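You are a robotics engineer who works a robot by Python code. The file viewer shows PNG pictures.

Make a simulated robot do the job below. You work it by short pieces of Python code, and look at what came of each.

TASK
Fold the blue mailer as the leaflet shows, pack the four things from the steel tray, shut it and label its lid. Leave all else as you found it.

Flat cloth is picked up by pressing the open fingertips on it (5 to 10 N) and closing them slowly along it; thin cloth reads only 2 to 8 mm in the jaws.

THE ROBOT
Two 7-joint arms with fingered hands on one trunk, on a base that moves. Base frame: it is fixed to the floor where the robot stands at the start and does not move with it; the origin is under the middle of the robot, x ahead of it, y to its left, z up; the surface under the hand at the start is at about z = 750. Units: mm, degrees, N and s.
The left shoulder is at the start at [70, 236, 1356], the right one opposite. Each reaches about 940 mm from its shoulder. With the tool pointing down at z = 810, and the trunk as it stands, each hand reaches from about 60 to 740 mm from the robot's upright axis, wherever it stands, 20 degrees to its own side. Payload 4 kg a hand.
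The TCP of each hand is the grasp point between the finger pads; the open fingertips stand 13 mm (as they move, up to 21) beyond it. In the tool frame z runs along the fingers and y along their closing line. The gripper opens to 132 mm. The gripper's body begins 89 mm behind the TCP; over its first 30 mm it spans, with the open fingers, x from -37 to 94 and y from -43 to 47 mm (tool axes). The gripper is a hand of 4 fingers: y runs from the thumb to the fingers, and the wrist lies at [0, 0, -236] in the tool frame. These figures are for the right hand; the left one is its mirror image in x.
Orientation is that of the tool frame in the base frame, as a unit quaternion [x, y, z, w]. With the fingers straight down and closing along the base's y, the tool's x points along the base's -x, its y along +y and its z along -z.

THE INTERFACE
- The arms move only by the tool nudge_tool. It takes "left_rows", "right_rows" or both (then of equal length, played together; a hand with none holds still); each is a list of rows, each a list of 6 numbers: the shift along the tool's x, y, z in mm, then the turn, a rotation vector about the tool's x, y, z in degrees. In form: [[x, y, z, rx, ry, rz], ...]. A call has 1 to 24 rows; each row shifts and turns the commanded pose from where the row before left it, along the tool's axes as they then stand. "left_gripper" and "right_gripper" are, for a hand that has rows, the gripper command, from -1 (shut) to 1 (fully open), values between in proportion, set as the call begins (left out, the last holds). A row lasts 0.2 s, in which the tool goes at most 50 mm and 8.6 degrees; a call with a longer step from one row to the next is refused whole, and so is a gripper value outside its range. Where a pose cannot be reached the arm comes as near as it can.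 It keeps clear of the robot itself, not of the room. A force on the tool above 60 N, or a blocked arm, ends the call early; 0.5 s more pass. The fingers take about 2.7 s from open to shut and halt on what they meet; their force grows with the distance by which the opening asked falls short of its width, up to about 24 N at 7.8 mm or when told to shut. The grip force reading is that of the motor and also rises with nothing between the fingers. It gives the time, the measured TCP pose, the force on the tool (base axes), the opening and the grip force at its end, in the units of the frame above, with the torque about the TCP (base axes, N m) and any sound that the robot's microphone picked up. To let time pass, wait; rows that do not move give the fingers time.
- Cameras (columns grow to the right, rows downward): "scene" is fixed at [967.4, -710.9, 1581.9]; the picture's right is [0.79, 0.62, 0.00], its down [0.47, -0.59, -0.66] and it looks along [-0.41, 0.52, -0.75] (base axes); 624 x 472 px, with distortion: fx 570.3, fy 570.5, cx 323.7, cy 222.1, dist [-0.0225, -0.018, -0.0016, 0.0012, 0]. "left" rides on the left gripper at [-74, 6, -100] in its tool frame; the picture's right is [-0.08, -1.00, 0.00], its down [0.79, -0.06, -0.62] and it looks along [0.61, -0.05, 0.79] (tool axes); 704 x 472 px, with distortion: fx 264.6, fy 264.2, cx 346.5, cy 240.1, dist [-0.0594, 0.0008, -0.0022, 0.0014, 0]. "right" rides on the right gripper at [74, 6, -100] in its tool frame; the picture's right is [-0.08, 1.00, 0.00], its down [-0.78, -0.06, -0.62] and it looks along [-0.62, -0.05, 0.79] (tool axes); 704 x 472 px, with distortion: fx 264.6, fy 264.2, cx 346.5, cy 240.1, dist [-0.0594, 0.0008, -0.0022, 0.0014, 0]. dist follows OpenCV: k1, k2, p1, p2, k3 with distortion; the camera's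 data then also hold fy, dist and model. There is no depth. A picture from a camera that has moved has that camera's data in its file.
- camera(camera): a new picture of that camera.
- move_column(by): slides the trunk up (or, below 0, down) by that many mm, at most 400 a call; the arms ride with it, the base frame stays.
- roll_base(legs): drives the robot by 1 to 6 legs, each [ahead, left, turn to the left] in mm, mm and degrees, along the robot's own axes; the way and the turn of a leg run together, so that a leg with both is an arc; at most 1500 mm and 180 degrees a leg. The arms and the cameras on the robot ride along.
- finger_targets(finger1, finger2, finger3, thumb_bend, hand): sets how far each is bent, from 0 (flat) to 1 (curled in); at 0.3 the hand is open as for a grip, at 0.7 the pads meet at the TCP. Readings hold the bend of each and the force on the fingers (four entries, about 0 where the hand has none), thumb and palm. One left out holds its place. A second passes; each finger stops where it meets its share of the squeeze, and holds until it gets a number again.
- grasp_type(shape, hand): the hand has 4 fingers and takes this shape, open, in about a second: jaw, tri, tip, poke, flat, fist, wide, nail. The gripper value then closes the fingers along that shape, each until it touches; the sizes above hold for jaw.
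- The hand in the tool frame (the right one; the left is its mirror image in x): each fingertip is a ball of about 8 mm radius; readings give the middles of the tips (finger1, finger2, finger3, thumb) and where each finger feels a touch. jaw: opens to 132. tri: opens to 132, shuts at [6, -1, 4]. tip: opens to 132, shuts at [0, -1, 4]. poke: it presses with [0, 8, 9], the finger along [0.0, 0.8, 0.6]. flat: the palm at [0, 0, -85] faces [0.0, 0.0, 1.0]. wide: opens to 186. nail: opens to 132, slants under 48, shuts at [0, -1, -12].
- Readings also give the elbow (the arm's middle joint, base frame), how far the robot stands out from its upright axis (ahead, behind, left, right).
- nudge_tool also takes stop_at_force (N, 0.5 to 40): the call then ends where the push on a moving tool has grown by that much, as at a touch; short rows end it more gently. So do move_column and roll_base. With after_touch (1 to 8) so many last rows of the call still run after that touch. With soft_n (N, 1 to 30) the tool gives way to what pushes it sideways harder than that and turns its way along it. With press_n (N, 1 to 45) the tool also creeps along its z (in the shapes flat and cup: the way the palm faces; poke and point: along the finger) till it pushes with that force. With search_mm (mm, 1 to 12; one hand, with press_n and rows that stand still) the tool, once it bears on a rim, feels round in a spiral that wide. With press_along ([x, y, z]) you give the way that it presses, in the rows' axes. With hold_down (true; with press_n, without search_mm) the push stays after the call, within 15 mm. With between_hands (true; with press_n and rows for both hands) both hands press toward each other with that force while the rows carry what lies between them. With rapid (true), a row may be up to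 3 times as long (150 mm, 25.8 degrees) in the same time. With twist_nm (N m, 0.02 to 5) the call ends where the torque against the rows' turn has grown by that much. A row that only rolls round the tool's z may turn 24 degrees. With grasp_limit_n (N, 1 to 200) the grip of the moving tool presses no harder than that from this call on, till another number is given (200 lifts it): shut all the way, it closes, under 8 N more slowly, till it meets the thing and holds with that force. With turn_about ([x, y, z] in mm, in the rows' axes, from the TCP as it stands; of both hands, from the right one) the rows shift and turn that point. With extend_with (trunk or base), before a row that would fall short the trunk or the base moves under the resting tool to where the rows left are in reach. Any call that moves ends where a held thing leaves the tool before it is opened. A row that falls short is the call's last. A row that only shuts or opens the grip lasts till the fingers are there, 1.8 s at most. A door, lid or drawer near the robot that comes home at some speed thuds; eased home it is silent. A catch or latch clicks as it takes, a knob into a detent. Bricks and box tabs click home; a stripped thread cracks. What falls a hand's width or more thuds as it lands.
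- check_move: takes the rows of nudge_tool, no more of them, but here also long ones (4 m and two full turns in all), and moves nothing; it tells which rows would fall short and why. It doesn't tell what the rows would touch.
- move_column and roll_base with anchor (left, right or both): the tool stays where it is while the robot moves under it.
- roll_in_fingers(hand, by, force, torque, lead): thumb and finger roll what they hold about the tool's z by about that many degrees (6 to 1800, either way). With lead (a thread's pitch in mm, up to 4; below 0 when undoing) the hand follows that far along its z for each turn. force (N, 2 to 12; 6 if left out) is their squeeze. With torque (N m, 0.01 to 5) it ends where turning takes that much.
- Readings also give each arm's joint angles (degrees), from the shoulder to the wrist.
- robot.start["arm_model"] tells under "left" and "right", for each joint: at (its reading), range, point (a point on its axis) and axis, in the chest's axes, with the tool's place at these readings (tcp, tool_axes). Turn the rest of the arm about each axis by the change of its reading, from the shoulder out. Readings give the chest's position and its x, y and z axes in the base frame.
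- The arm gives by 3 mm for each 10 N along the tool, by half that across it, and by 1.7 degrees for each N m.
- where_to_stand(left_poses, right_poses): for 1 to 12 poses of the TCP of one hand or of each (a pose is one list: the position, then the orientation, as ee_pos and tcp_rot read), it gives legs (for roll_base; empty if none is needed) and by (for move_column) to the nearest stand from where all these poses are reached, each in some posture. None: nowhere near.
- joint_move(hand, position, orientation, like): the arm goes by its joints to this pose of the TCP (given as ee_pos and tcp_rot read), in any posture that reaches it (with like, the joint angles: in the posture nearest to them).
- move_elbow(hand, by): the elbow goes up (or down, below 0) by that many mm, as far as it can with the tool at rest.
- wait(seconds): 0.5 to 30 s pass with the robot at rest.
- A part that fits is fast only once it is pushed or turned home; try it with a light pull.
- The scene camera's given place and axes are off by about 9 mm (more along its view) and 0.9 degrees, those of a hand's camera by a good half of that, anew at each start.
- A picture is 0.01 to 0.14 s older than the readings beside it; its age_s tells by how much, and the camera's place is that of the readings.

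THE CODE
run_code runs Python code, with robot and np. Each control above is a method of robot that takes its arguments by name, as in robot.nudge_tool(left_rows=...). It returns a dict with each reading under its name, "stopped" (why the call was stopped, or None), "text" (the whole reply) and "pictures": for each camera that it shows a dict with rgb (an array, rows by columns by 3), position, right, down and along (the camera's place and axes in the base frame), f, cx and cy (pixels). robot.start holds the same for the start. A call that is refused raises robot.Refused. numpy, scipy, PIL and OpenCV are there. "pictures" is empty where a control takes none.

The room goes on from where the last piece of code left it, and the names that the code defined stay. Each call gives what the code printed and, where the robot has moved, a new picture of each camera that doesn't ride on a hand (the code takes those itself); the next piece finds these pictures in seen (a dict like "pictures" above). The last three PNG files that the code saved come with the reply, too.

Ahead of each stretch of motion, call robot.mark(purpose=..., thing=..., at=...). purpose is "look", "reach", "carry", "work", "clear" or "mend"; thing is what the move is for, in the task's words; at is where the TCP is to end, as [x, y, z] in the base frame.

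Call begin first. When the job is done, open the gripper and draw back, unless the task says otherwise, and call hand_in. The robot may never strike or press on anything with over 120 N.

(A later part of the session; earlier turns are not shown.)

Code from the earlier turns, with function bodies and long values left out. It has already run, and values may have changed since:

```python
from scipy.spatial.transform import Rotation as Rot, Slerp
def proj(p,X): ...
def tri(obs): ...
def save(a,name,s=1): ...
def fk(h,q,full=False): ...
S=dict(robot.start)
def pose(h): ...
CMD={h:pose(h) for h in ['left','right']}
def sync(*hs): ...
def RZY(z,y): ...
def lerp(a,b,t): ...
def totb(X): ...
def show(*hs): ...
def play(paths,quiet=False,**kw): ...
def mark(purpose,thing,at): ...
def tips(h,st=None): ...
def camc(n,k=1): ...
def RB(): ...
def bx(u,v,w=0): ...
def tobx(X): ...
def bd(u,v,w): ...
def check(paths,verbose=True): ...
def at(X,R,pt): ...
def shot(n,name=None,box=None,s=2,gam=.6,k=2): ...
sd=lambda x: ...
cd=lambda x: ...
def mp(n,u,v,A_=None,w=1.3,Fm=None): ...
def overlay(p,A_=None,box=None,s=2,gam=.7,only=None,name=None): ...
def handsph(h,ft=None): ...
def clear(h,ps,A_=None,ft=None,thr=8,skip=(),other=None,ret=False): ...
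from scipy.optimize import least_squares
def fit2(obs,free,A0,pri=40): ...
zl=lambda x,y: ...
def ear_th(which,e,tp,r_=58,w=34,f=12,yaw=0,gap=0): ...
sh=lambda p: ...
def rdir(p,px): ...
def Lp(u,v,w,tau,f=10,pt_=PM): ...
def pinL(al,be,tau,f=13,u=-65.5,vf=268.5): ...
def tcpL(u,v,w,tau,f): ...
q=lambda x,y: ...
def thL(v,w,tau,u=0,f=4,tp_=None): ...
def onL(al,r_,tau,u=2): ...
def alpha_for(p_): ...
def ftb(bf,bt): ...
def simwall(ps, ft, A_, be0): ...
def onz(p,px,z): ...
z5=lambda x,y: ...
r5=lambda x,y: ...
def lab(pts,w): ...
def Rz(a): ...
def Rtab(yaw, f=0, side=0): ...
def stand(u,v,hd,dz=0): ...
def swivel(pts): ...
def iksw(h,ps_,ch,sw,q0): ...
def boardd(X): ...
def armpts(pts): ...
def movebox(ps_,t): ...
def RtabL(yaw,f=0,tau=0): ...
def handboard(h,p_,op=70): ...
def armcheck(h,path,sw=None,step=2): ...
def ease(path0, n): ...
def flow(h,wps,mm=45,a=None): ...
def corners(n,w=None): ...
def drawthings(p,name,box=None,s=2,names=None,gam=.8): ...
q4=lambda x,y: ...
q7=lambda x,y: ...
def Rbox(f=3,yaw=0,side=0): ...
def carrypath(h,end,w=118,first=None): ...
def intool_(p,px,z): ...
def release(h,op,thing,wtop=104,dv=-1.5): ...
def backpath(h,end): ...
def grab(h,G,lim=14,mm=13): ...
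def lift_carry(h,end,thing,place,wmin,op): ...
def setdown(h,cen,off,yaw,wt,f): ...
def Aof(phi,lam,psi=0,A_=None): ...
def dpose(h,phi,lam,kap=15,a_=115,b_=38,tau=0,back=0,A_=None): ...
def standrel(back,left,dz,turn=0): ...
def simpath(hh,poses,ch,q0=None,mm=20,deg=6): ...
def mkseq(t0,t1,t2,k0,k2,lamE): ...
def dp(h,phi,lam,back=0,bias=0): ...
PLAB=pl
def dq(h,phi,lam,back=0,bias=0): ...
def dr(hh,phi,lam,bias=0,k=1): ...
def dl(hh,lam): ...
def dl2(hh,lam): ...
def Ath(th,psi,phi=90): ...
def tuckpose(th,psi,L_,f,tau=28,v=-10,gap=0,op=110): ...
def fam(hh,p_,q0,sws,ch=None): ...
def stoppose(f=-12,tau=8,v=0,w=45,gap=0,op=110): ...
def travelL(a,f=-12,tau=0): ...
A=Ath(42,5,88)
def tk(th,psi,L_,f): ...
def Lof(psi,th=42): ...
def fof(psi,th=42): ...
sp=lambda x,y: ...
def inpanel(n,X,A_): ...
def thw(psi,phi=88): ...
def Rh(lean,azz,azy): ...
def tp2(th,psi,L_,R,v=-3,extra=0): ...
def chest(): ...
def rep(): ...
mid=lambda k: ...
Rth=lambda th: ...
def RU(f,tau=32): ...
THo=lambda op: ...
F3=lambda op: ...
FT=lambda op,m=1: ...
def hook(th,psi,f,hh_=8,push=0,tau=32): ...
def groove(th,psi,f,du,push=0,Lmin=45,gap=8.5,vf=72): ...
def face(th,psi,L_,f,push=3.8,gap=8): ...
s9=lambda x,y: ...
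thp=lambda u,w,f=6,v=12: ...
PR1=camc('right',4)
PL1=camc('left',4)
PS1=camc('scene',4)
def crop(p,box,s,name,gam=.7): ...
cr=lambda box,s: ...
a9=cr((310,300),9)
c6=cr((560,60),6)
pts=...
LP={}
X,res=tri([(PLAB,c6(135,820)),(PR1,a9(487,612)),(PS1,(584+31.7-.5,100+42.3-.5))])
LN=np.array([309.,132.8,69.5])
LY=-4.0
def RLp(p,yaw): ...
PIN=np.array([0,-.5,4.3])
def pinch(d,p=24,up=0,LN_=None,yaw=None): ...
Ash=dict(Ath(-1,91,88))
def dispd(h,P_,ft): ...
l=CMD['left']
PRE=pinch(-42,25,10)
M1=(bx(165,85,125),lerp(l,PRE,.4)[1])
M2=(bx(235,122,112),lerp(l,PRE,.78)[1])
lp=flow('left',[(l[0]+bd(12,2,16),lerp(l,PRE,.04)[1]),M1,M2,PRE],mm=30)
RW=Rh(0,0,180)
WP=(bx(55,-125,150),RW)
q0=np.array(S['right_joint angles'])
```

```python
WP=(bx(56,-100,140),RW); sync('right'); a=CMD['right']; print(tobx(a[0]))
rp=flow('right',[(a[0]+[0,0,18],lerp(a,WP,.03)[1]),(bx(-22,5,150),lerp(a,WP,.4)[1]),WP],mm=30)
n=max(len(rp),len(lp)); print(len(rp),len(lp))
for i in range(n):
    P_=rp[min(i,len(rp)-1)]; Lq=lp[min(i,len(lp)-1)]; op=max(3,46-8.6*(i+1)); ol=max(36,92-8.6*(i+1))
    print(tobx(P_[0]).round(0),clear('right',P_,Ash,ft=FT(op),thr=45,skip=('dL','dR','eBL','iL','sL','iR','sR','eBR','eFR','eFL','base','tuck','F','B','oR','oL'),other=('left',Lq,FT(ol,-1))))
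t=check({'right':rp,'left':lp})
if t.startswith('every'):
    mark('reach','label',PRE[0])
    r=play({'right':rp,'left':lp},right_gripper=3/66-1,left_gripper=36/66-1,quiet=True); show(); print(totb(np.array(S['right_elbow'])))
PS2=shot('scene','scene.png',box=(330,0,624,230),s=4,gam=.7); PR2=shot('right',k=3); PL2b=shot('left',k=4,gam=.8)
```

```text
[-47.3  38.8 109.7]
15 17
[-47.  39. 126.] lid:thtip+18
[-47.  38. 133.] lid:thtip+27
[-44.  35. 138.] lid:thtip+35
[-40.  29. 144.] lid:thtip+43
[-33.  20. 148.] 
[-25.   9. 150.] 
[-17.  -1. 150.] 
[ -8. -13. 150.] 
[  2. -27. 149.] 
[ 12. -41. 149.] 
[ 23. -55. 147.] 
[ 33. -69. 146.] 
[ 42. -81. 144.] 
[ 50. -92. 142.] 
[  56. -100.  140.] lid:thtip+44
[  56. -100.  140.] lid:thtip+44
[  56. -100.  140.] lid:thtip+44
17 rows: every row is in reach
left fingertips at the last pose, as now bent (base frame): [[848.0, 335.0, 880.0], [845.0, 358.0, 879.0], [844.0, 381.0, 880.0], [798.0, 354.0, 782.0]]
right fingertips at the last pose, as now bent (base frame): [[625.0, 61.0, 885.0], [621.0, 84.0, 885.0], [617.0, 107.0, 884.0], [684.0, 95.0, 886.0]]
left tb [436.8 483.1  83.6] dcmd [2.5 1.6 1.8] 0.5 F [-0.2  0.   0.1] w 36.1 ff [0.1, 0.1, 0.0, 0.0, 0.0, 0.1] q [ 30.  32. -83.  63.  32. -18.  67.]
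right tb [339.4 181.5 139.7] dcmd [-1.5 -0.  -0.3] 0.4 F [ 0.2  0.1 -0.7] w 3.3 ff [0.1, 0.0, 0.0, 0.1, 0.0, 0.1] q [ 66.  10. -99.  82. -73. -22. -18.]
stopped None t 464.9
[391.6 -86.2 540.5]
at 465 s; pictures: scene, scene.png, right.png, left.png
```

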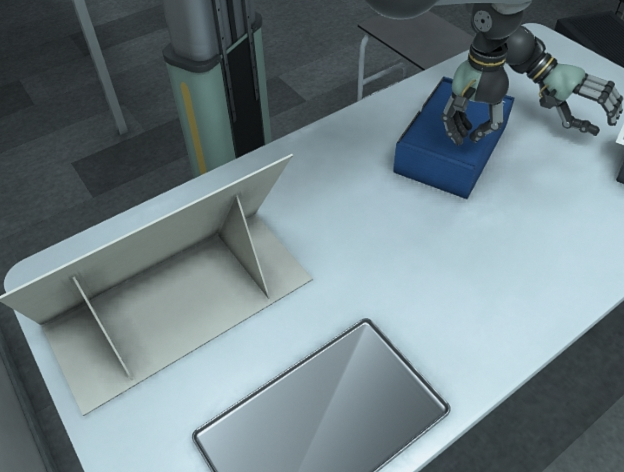

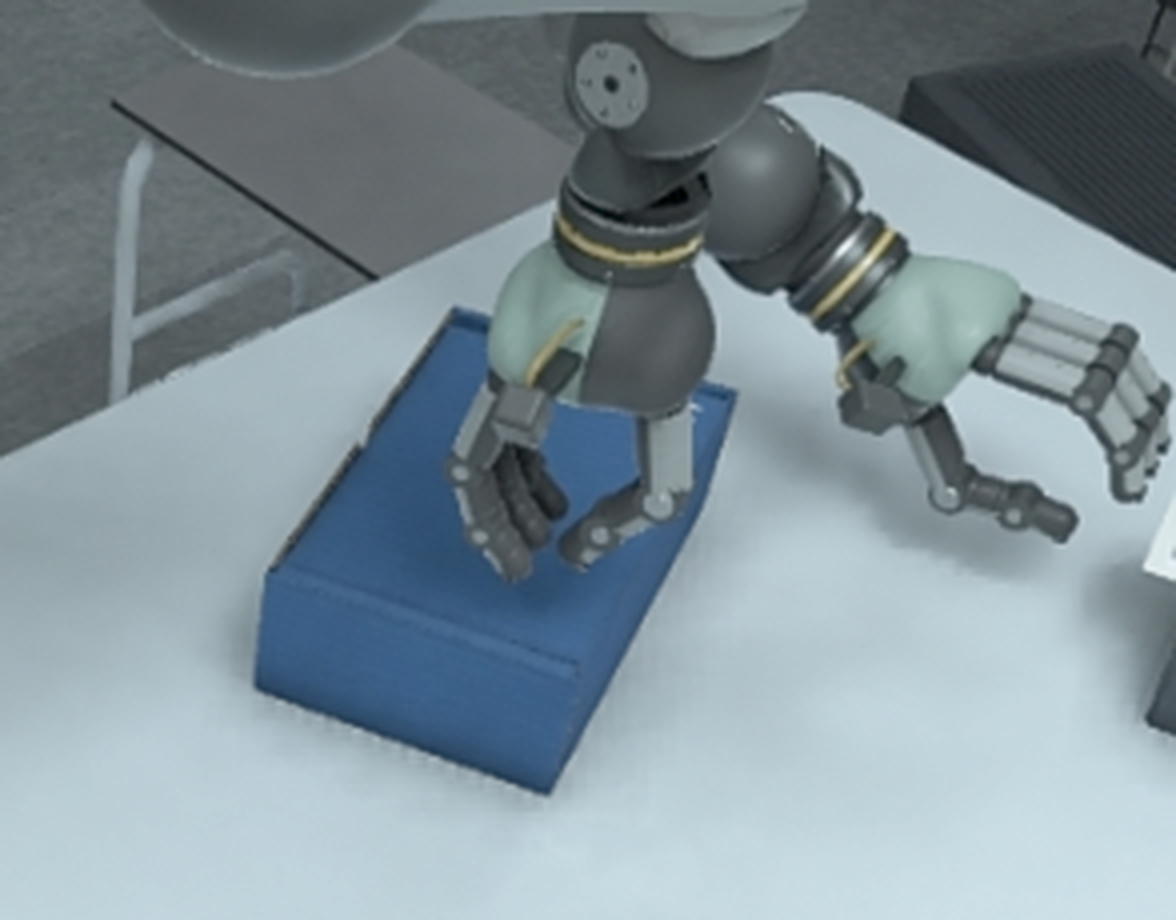

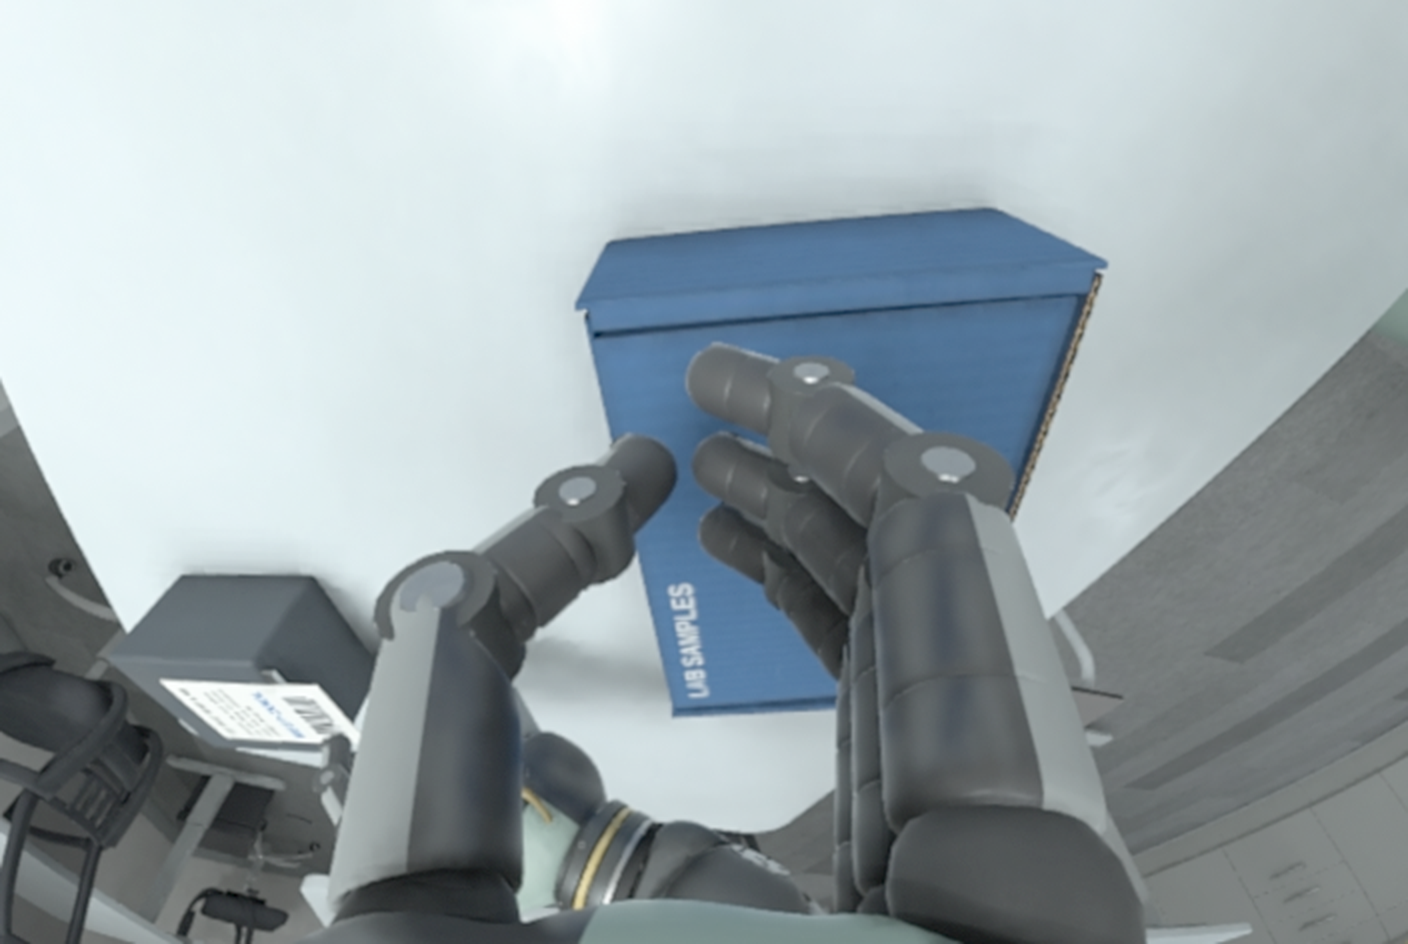

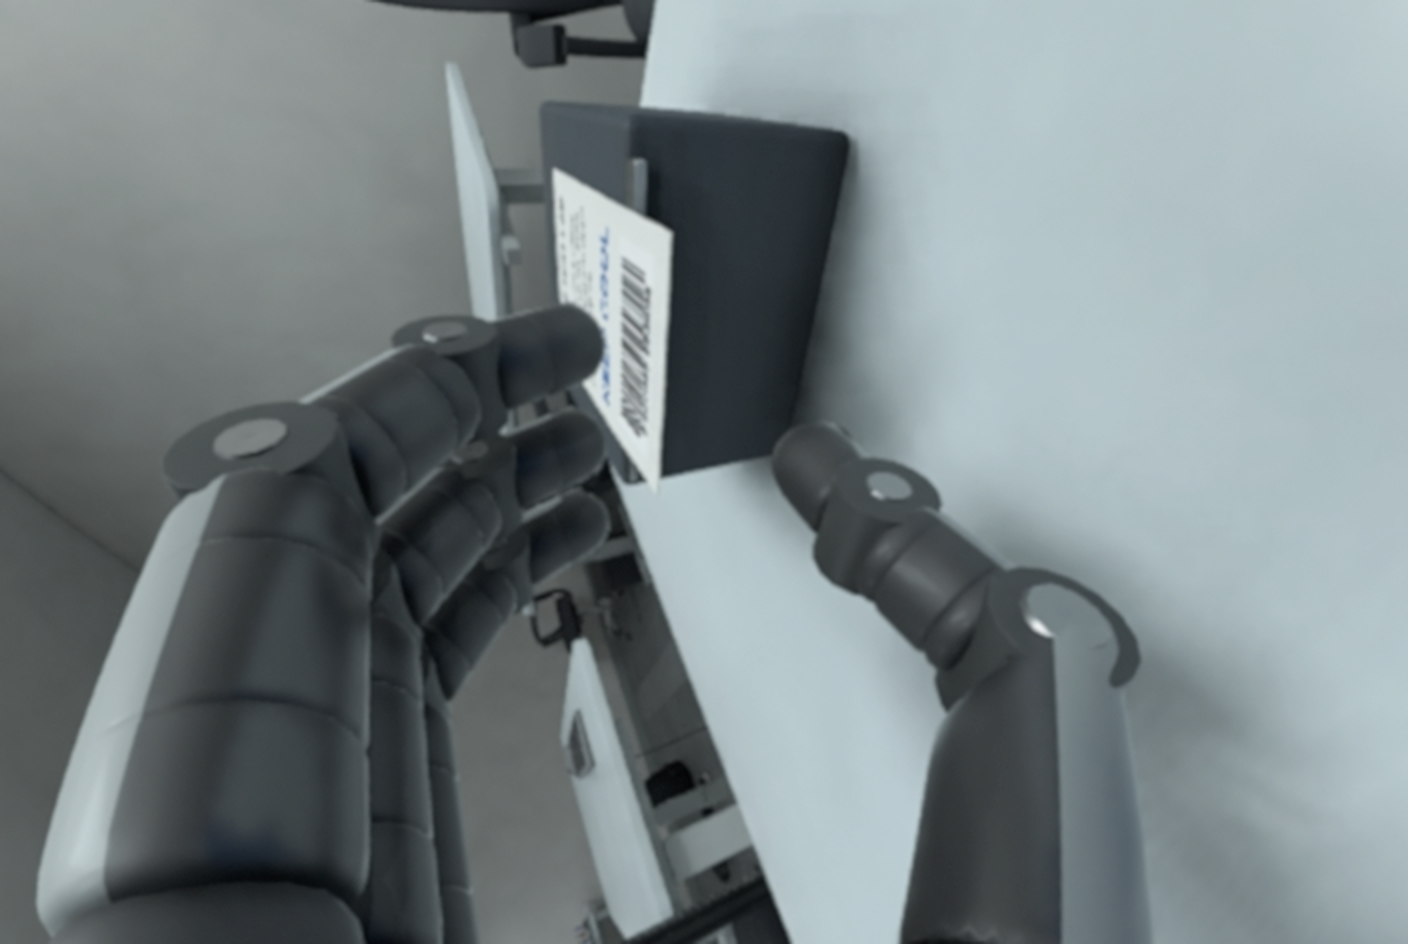

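```python
pts={'nearR':[(PLAB,c6(135,820)),(PL2b,q(673,232)),(PR2,q(318,684)),(PS2,(615.2,141.8))],'nearL':[(PLAB,c6(546,387)),(PL2b,q(658,492)),(PR1,a9(798,412))],'farR':[(PLAB,c6(762,1014)),(PL2b,q(554,167)),(PR2,q(160,680))],
     'botR':[(PLAB,c6(124,697)),(PL2b,q(849,137)),(PR2,q(313,576))],'barR':[(PLAB,c6(215,900)),(PL2b,q(640,159))]}
for k,o in pts.items():
    X,res=tri(o); X2,r2=tri(o[:2]); LP[k]=X; print(k,'box',tobx(X).round(1),res.round(1),'left-only',tobx(X2).round(1),r2.round(1))
# rectangle fit on the left picture alone plus PLAB
def labc(x,a,b): 
    R_=Rz(x[3])@Rot.from_rotvec([0,-np.radians(x[4]),0]).as_matrix(); return bx(*(x[:3]+R_@np.array([a*x[5],b*x[6]/2,0])))
oo=[(PL2b,0,-1,q(673,232),1),(PL2b,0,1,q(658,492),1),(PL2b,1,-1,q(554,167),1),(PLAB,0,-1,c6(135,820),.5),(PLAB,0,1,c6(546,387),.5),(PLAB,1,-1,c6(762,1014),.5),(PR2,0,-1,q(318,684),.5),(PR2,1,-1,q(160,680),.5)]
s_=least_squares(lambda x:np.concatenate([(np.array(proj(p,labc(x,a,b))).ravel()[:2]-px)*w for p,a,b,px,w in oo]),np.r_[LN,LY,0,114,76]); print(s_.x.round(1),s_.fun.round(1))
LF=s_.x
obs=[(PR2,'base',-80,-129.4,0,q(994,208)),(PR2,'base',80,-129.4,0,q(608,241)),(PR2,'base',-80,-129.4,82,q(1108,263)),(PR2,'base',80,-129.4,82,q(577,307)),(PR2,'lid',313,-115,0,q(1084,294)),(PR2,'lid',158,-115,0,q(594,337)),(PR2,'B',158,123.2,0,q(672,716)),
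     (PS2,'base',-80,-129.4,0,sp(255,688),.7),(PS2,'base',80,-129.4,0,sp(549,795),.7),(PS2,'B',158,123.2,0,sp(739,391),.7)]
A1=fit2(obs,['lid','du','dv','dyaw'],dict(Ath(-1,91,88)),pri=10)
overlay(PR2,A1,name='o2.png',only=['lid','oR','sR','F','B'],gam=.8)
print('lid corners',[tobx(mp('lid',a_,b_,A1,w=0)).round(1).tolist() for a_ in (158,313) for b_ in (-115,115)])
```

```text
nearR box [302.6  96.4  73.2] [1.7 0.6 2.1 1.3] left-only [303.7  96.6  73.7] [0.6 0.6]
nearL box [309.  171.6  71.1] [0.9 3.2 3.6] left-only [307.3 173.2  73.5] [0.2 0.2]
farR box [417.   90.2  74.5] [1.  0.9 1.5] left-only [416.6  90.5  75.6] [0.4 0.4]
botR box [335.8  74.3   0.1] [0.6 0.8 0.9] left-only [335.   74.7   1.7] [0.2 0.2]
barR box [326.8  83.4  72.7] [0.2 0.2] left-only [326.8  83.4  72.7] [0.2 0.2]
[305.4 135.1  73.4  -3.2   0.9 113.4  76.5] [-0.1 -0.1  0.4  0.   0.2 -0.2 -0.2 -0.6  0.1  0.1 -0.1 -0.4 -0.5  1.  -0.4  0.8]
{'lid': np.float64(92.2), 'du': np.float64(3.9), 'dv': np.float64(2.7), 'dyaw': np.float64(0.4)}
[[0.5, -2.7], [0.9, -3.0], [6.0, -0.7], [-1.5, -1.6], [-2.7, 4.3], [-3.2, 5.6], [-0.2, 1.7], [-1.2, 0.8], [-0.8, 1.1], [-0.6, 0.2]]
lid corners [[83.7, -111.8, 83.0], [82.1, 118.2, 83.0], [-71.2, -112.9, 77.0], [-72.8, 117.1, 77.0]]
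at 465 s; pictures: o2.png
```

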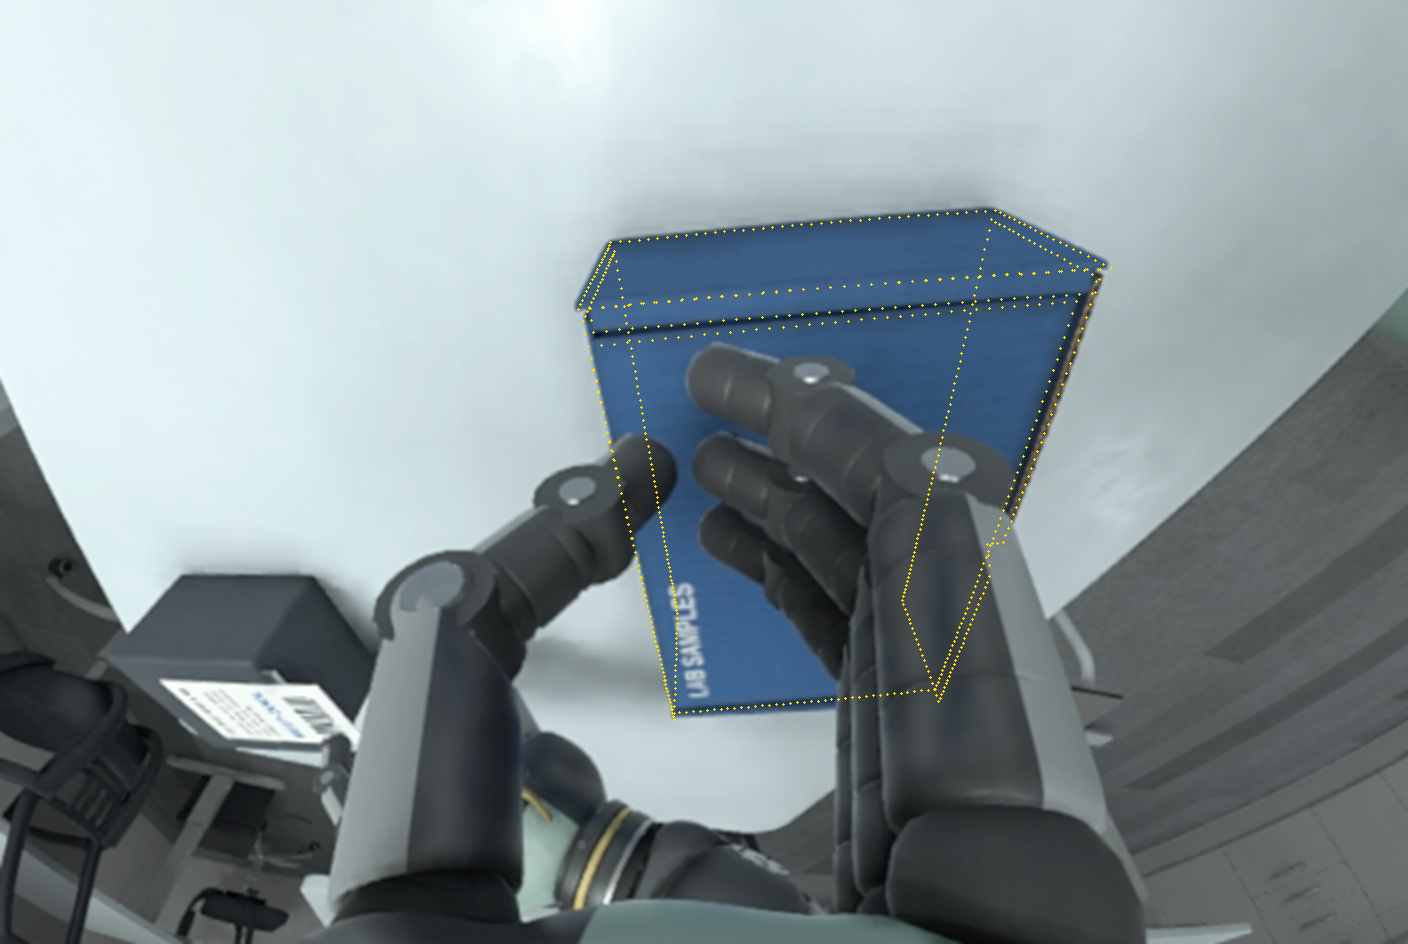

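```python
A.update(du=3.9,dv=2.3,dyaw=0.4,dw=0.5,F=90,B=90.0); Ash=Ath(-1.6,91,88)
LN=LF[:3].copy(); LY=LF[3]
sync('left'); G=pinch(14.5,20,up=.3)
lp=flow('left',[pinch(-12,22,3),G],mm=16)
for P_ in lp: print(tobx(P_[0]).round(0),clear('left',P_,Ash,ft=FT(30,-1),thr=30,skip=('dL','eBL','iL','sL','base')),dispd('left',P_,FT(30,-1)))
t=check({'left':lp})
if t.startswith('every'):
    mark('reach','label',G[0])
    r=play({'left':lp},left_gripper=26/66-1,quiet=True); show('left')
    e=G[0]-pose('left')[0]; print('err',RB().T@e,tobx(tips('left')).round(1))
    pa=shot('left','a.png',k=1,gam=.8)
    if not r['stopped'] and np.linalg.norm(e)<6 and max(S['left_finger forces'])<1:
        tg=(CMD['left'][0]+e,CMD['left'][1])
        r=play({'left':[tg]*2},left_gripper=-1,grasp_limit_n=10,quiet=True)
        if S['left_finger forces'][4]<5: r=play({'left':[CMD['left']]},left_gripper=-1,quiet=True)
        show('left'); print(tobx(tips('left')).round(1),S['left_touch'])
pl_=shot('left',k=3,gam=.8); pr_=shot('right',box=(20,260,240,420),s=5,k=3,gam=.8)
```

```text
[276. 136.  81.]  blk:f3tip+45 lab:f3tip+23
[291. 136.  78.]  blk:f3tip+32 lab:f3tip+16
[306. 135.  76.] B:wrist+29 oL:wrist+29 blk:f2tip+20 lab:thtip+12
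[316. 134.  76.] table:thM+29 B:wrist+26 lid:wrist+28 oL:wrist+26 blk:thtip+14 lab:thtip+12
4 rows: every row is in reach
left fingertips at the last pose, as now bent (base frame): [[884.0, 341.0, 848.0], [881.0, 364.0, 848.0], [879.0, 386.0, 849.0], [862.0, 362.0, 798.0]]
left tb [482.2 500.1  75.8] dcmd [-0.7 -1.5  0.2] 0.5 F [-0.4 -0.3  0.1] w 25.6 ff [0.0, 0.1, 0.0, 0.0, 0.1, 0.0] q [ 31.  20. -80.  40.  34.  -8.  70.]
stopped None t 466.2
err [ 1.3  1.1 -0.2] [[325.3 109.7  94. ]
 [326.1 133.3  93.8]
 [328.4 155.4  93.9]
 [310.3 134.5  53.1]]
left tb [481.5 502.7  76. ] dcmd [-2.1 -0.4  0.6] 0.5 F [0.3 0.3 2.7] w 0.0 ff [2.5, 3.7, 2.4, 0.0, 1.5, 0.0] q [ 32.  20. -80.  40.  34.  -8.  70.]
stopped None t 467.9
[[321.9 113.   82.6]
 [322.8 135.9  82.6]
 [324.7 159.2  83.2]
 [315.2 136.4  67.7]] [[-22.9, 2.8, 7.1], [0.0, 3.3, 7.5], [22.9, 3.1, 7.5], [0.0, 1.0, 0.2]]
at 468 s; pictures: scene, a.png, left.png, right.png
```

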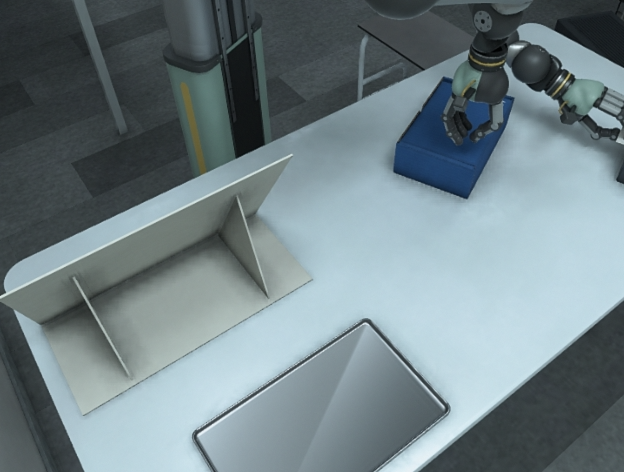

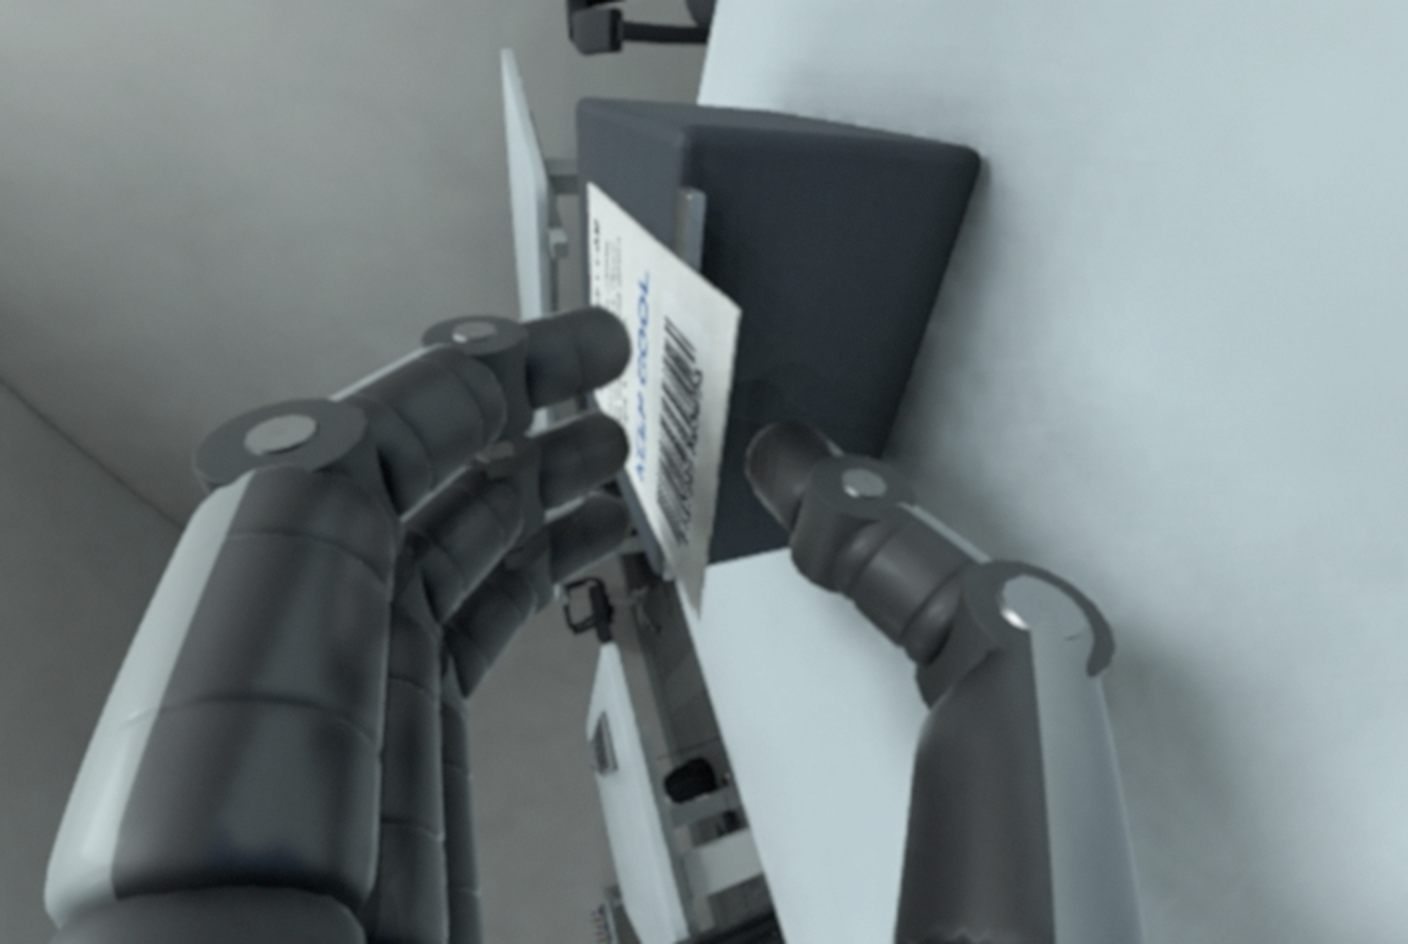

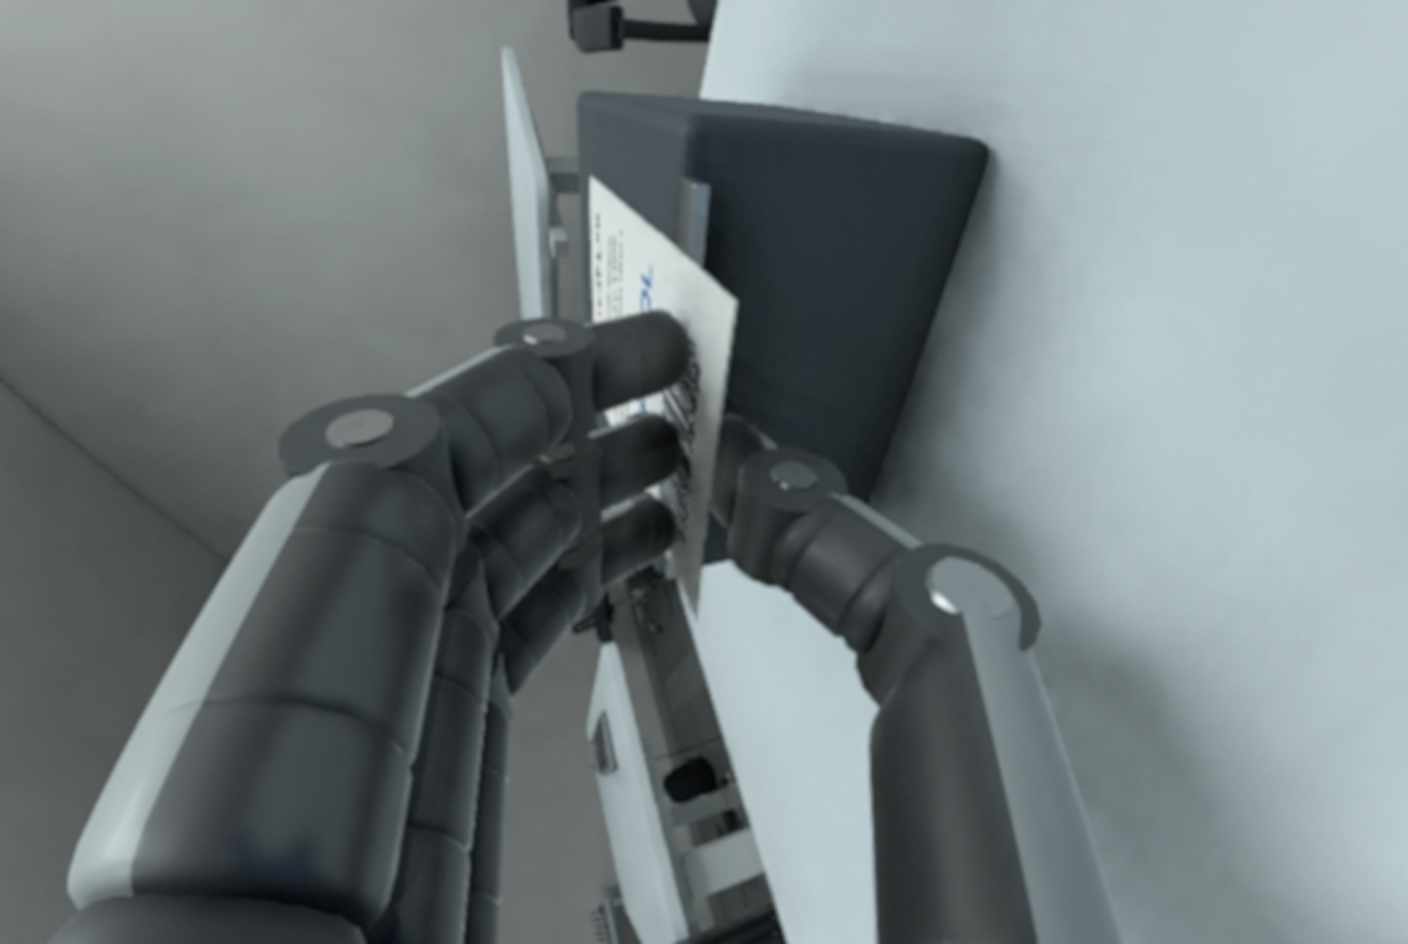

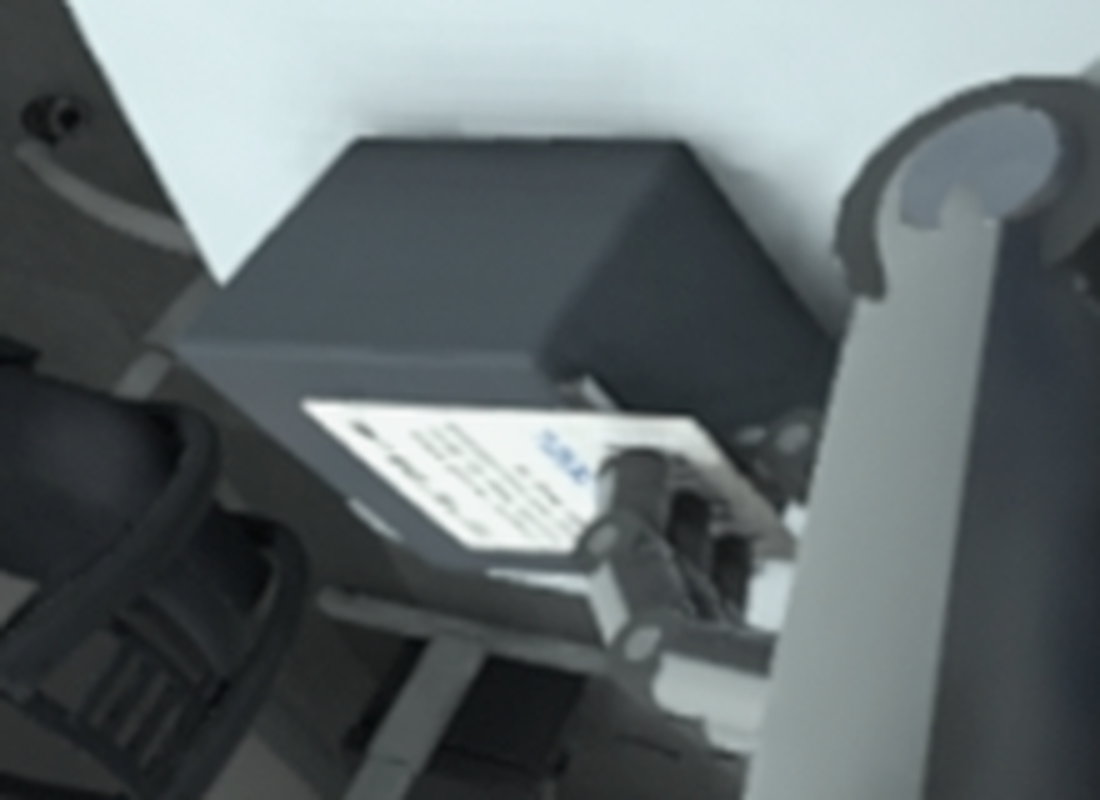

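```python
a=CMD['left']; dl=bd(cd(LY),sd(LY),0)
up=lambda z,x=0:(a[0]+[0,0,z]+dl*x,a[1])
mark('carry','label',up(45)[0])
r=play({'left':[up(3),up(7),up(12,.3)]},stop_at_force=11,quiet=True); show('left'); print(S['left_touch'],[l for l in r['text'].split('\n') if 'sound' in l or 'hear' in l])
pl_=shot('left',k=2,gam=.8); pr_=shot('right',box=(20,260,240,420),s=5,k=3,gam=.8)
```

```text
left tb [483.6 502.8  88. ] dcmd [-0.2 -0.5  0.6] 0.5 F [1.  0.1 1. ] w 0.0 ff [0.8, 4.3, 0.5, 0.1, 11.9, 0.1] q [ 33.  23. -83.  45.  34. -11.  70.]
stopped None t 468.9
[[-21.1, 0.1, 4.7], [0.1, 3.6, 6.4], [20.9, -0.6, 5.3], [-0.6, 1.9, 2.4]] []
at 469 s; pictures: scene, left.png, right.png
```

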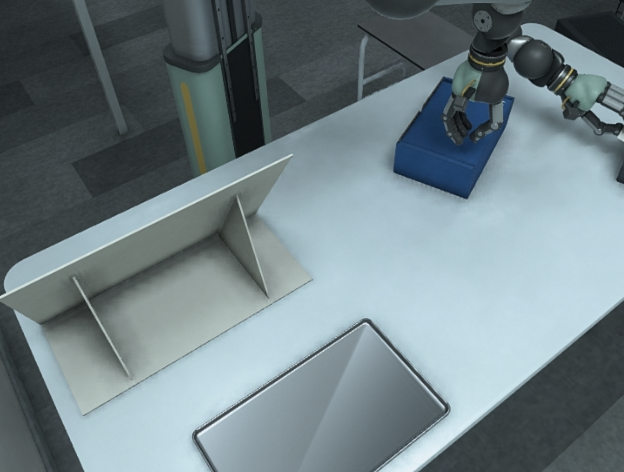

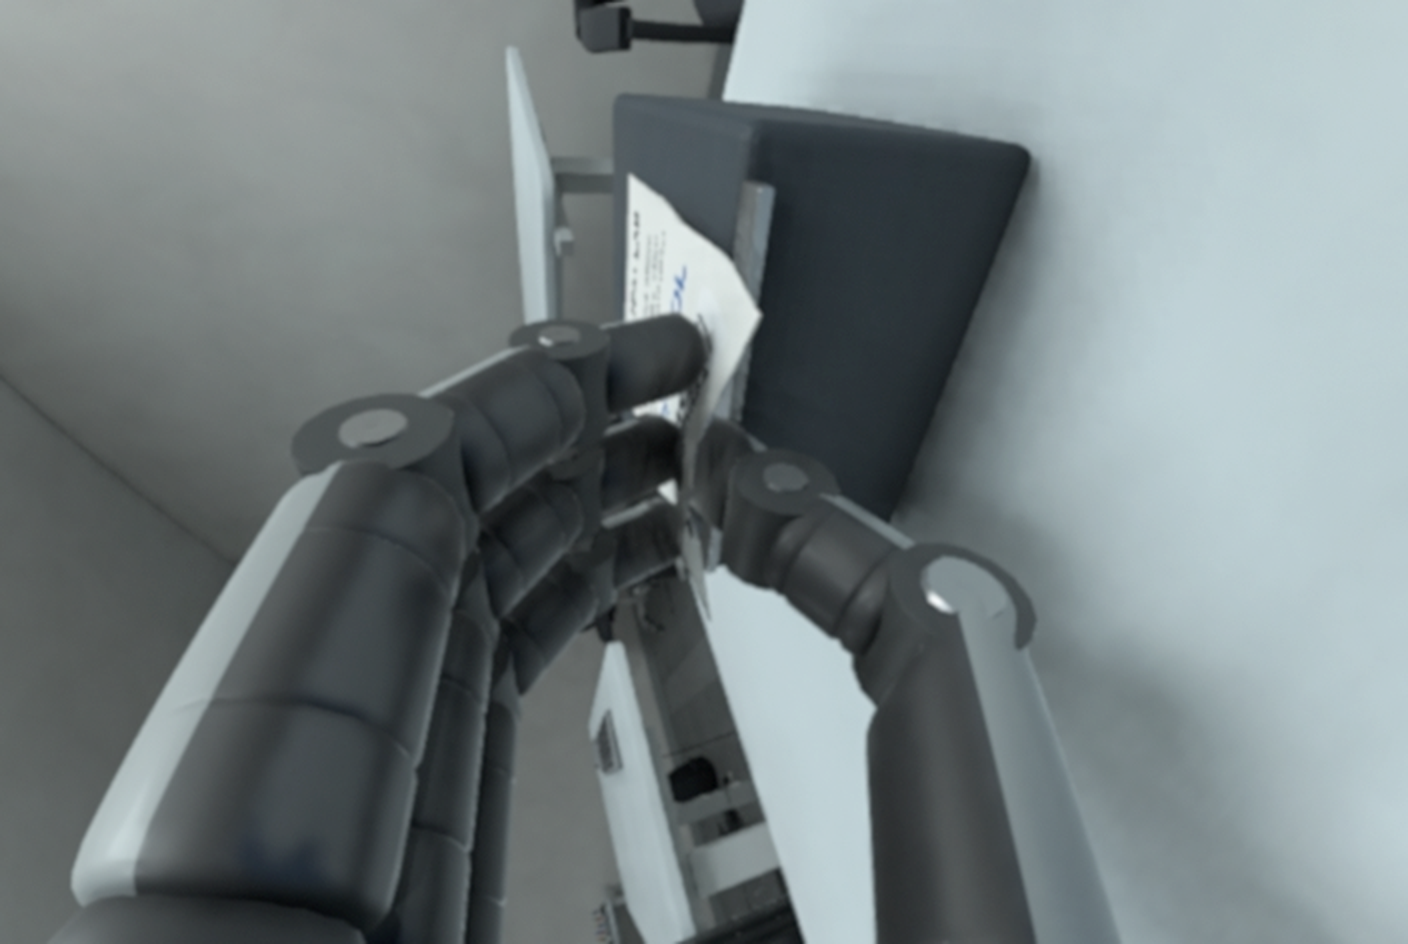

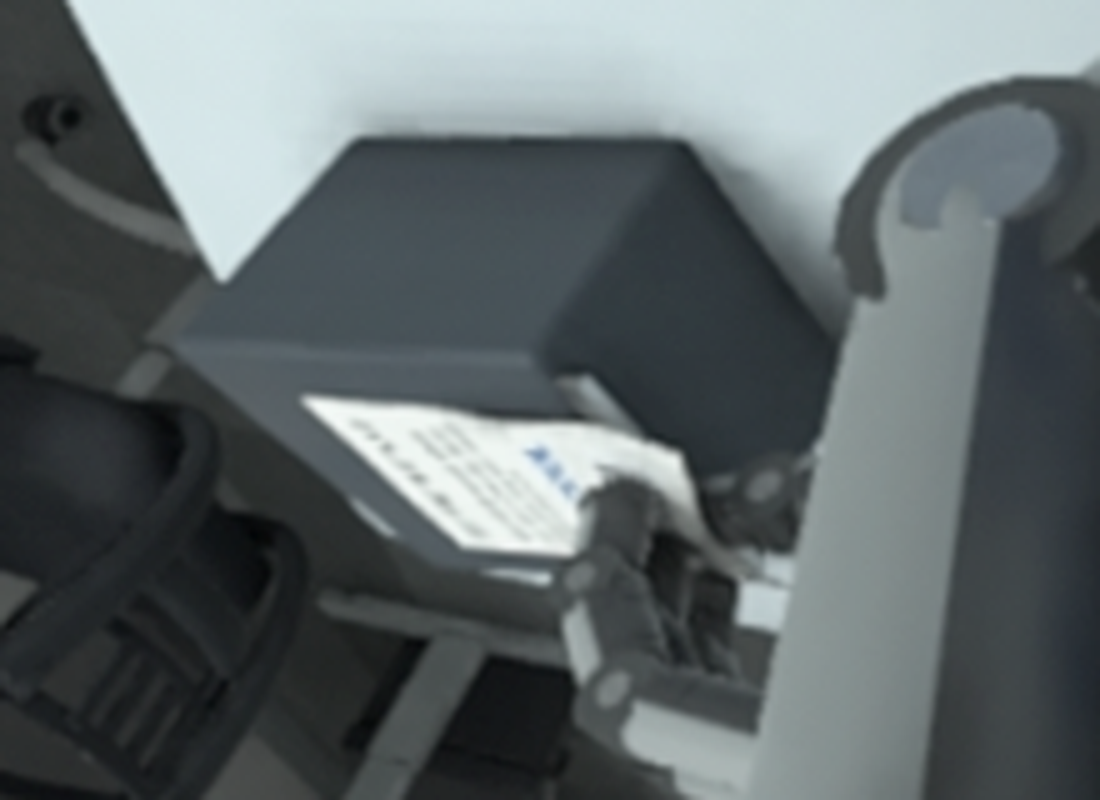

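```python
r=play({'left':flow('left',[up(30,2),up(52,1),up(72,-10)],mm=12)},stop_at_force=6,quiet=True); show('left'); print(S['left_touch'],[l for l in r['text'].split('\n') if 'sound' in l or 'hear' in l])
pl_=shot('left',k=3,gam=.8); pr_=shot('right',box=(20,260,240,472),s=5,k=3,gam=.8); ps_=camc('scene',3)
```

```text
left tb [474.8 497.8 148.8] dcmd [ 0.6 -1.7  1.4] 0.5 F [-0.1  0.3 -0.8] w 0.0 ff [0.1, 5.1, 0.1, 0.1, 6.0, 0.1] q [ 34.  34. -83.  68.  34. -22.  65.]
stopped None t 471.9
[None, [0.0, 3.5, 3.9], None, [-0.6, 2.6, 3.7]] []
at 472 s; pictures: scene, left.png, right.png
```

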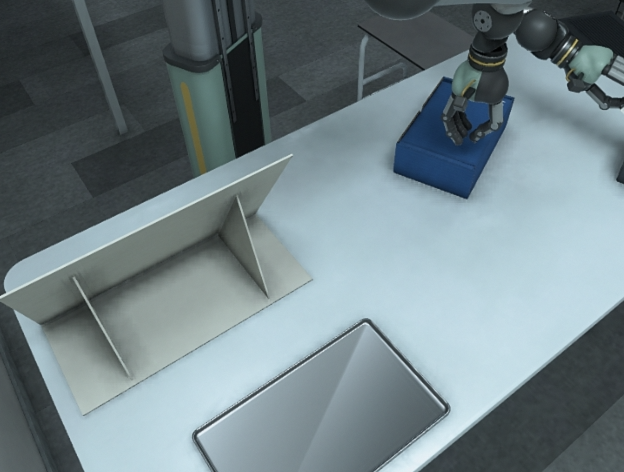

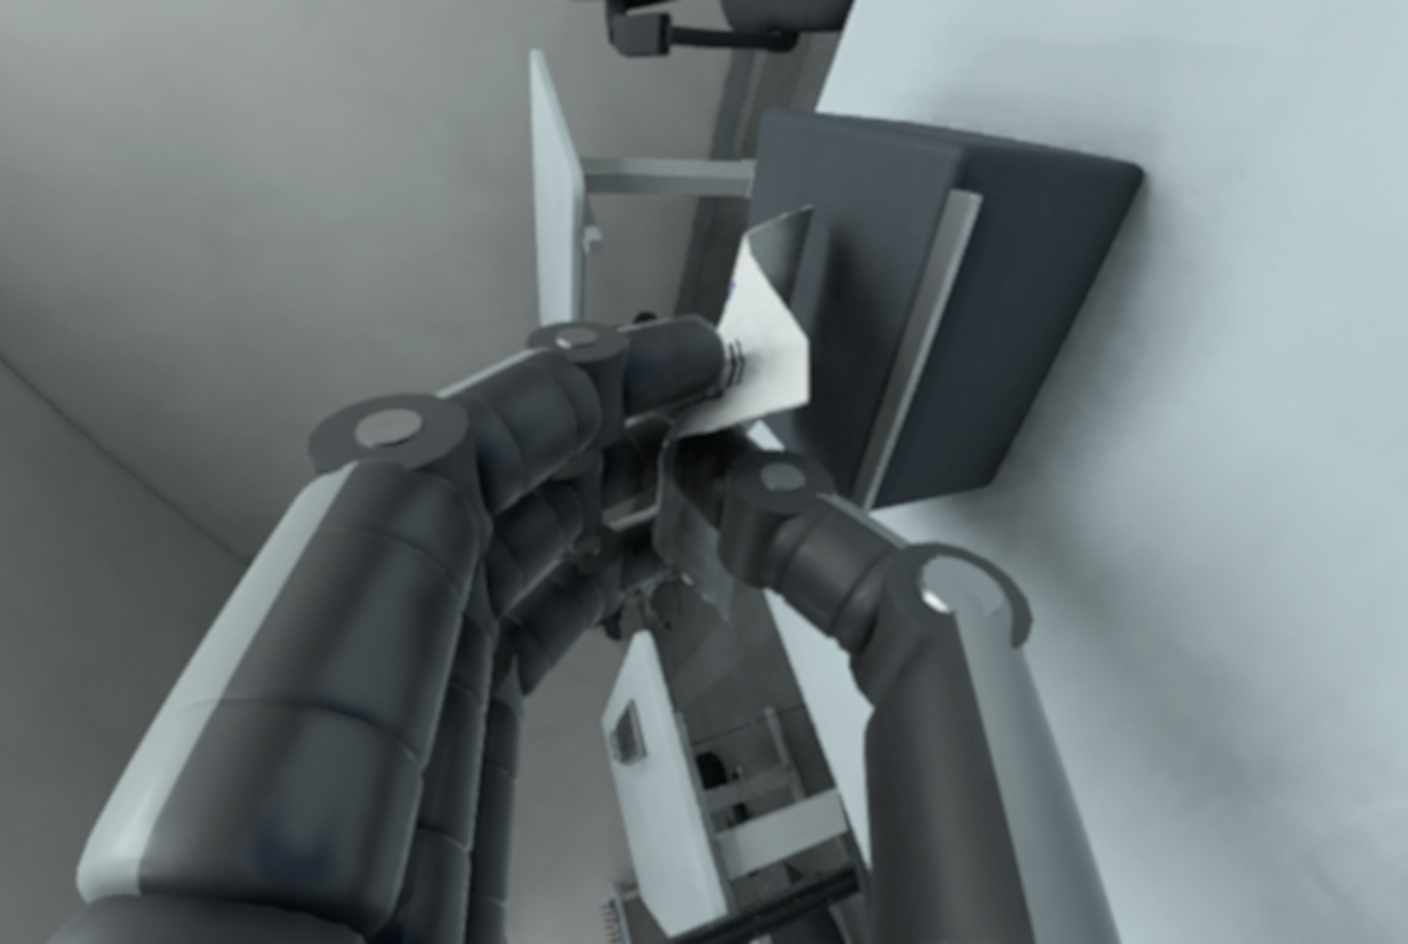

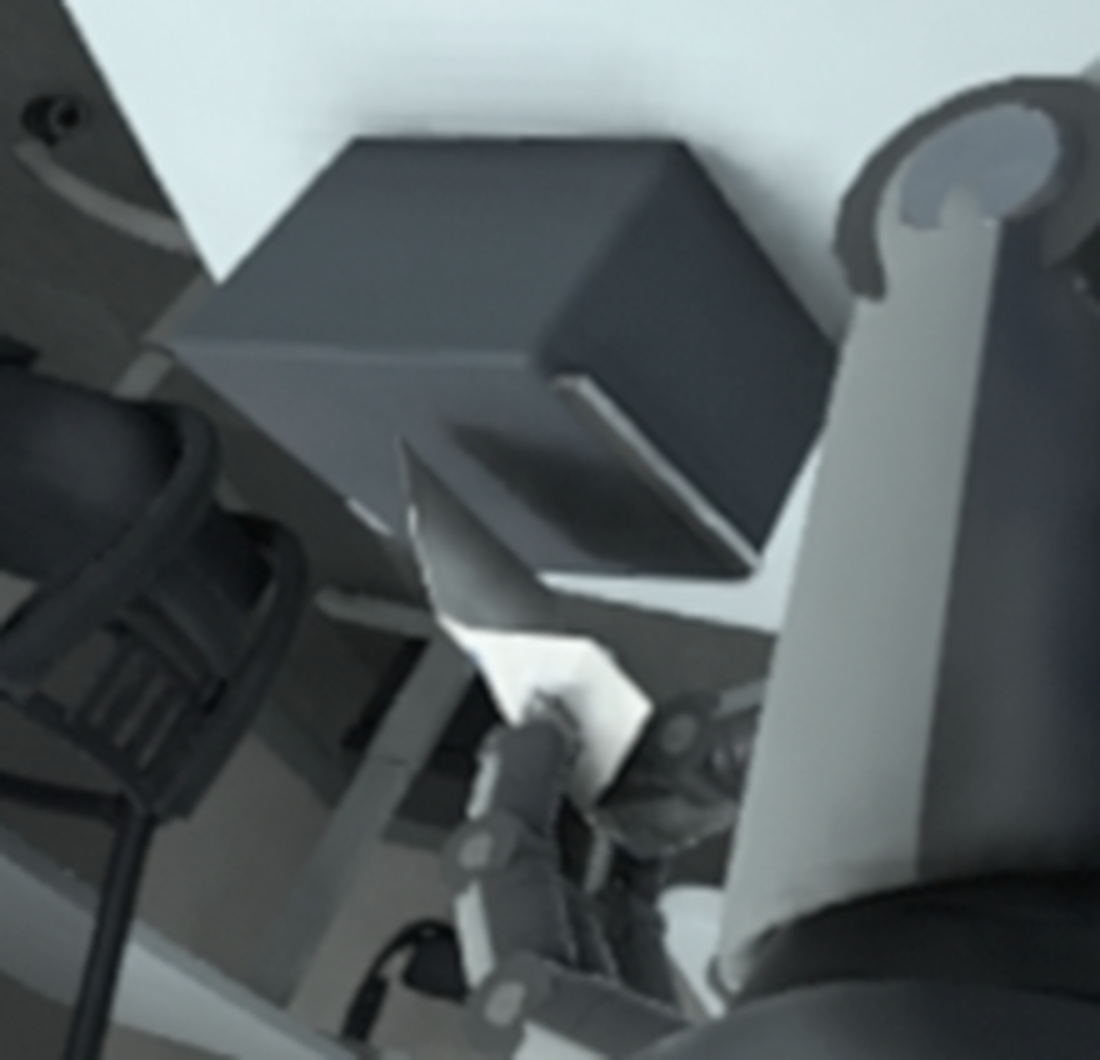

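```python
r5=cr((20,260),5)
Pp=pose('left'); pin=Pp[0]+Pp[1]@np.array([0,3,3.8]); print('pinch',tobx(pin))
E=[]
for k,(a_,b_) in {'farR':((813,205),(400,436)),'k2':((746,233),(443,622)),'k1':((808,340),(590,638)),'nearR':((810,402),(654,710))}.items():
    X,res=tri([(pl_,q(*a_)),(pr_,r5(*b_))]); E.append(X); print(k,(tobx(X)-tobx(pin)).round(1),res.round(1))
print([round(np.linalg.norm(E[i+1]-E[i]),1) for i in range(3)])
print({k:S[k] for k in S if k.startswith('left') and ('bend' in k or 'tips' in k or 'grip' in k)})
crop(pl_,(300,80,460,330),5,'a.png',.6)
```

```text
pinch [311.7 134.1 150.3]
farR [ 72.1 -38.9 -71.1] [0.1 0.1]
k2 [ 24.4 -39.3 -24.9] [0.2 0.2]
k1 [ -1.1 -23.4 -29.3] [0.2 0.2]
nearR [-27.5 -24.2 -14. ] [0.4 0.4]
[np.float64(66.4), np.float64(30.3), np.float64(30.5)]
{'left_grip_width': 0.0, 'left_bend': [0.72, 0.7, 0.72, 0.7], 'left_fingertips': [[-23.6, 3.5, 2.8], [0.0, 8.9, 5.3], [23.2, 3.4, 2.6], [-0.9, -4.6, 1.7]]}
at 472 s; pictures: a.png
```

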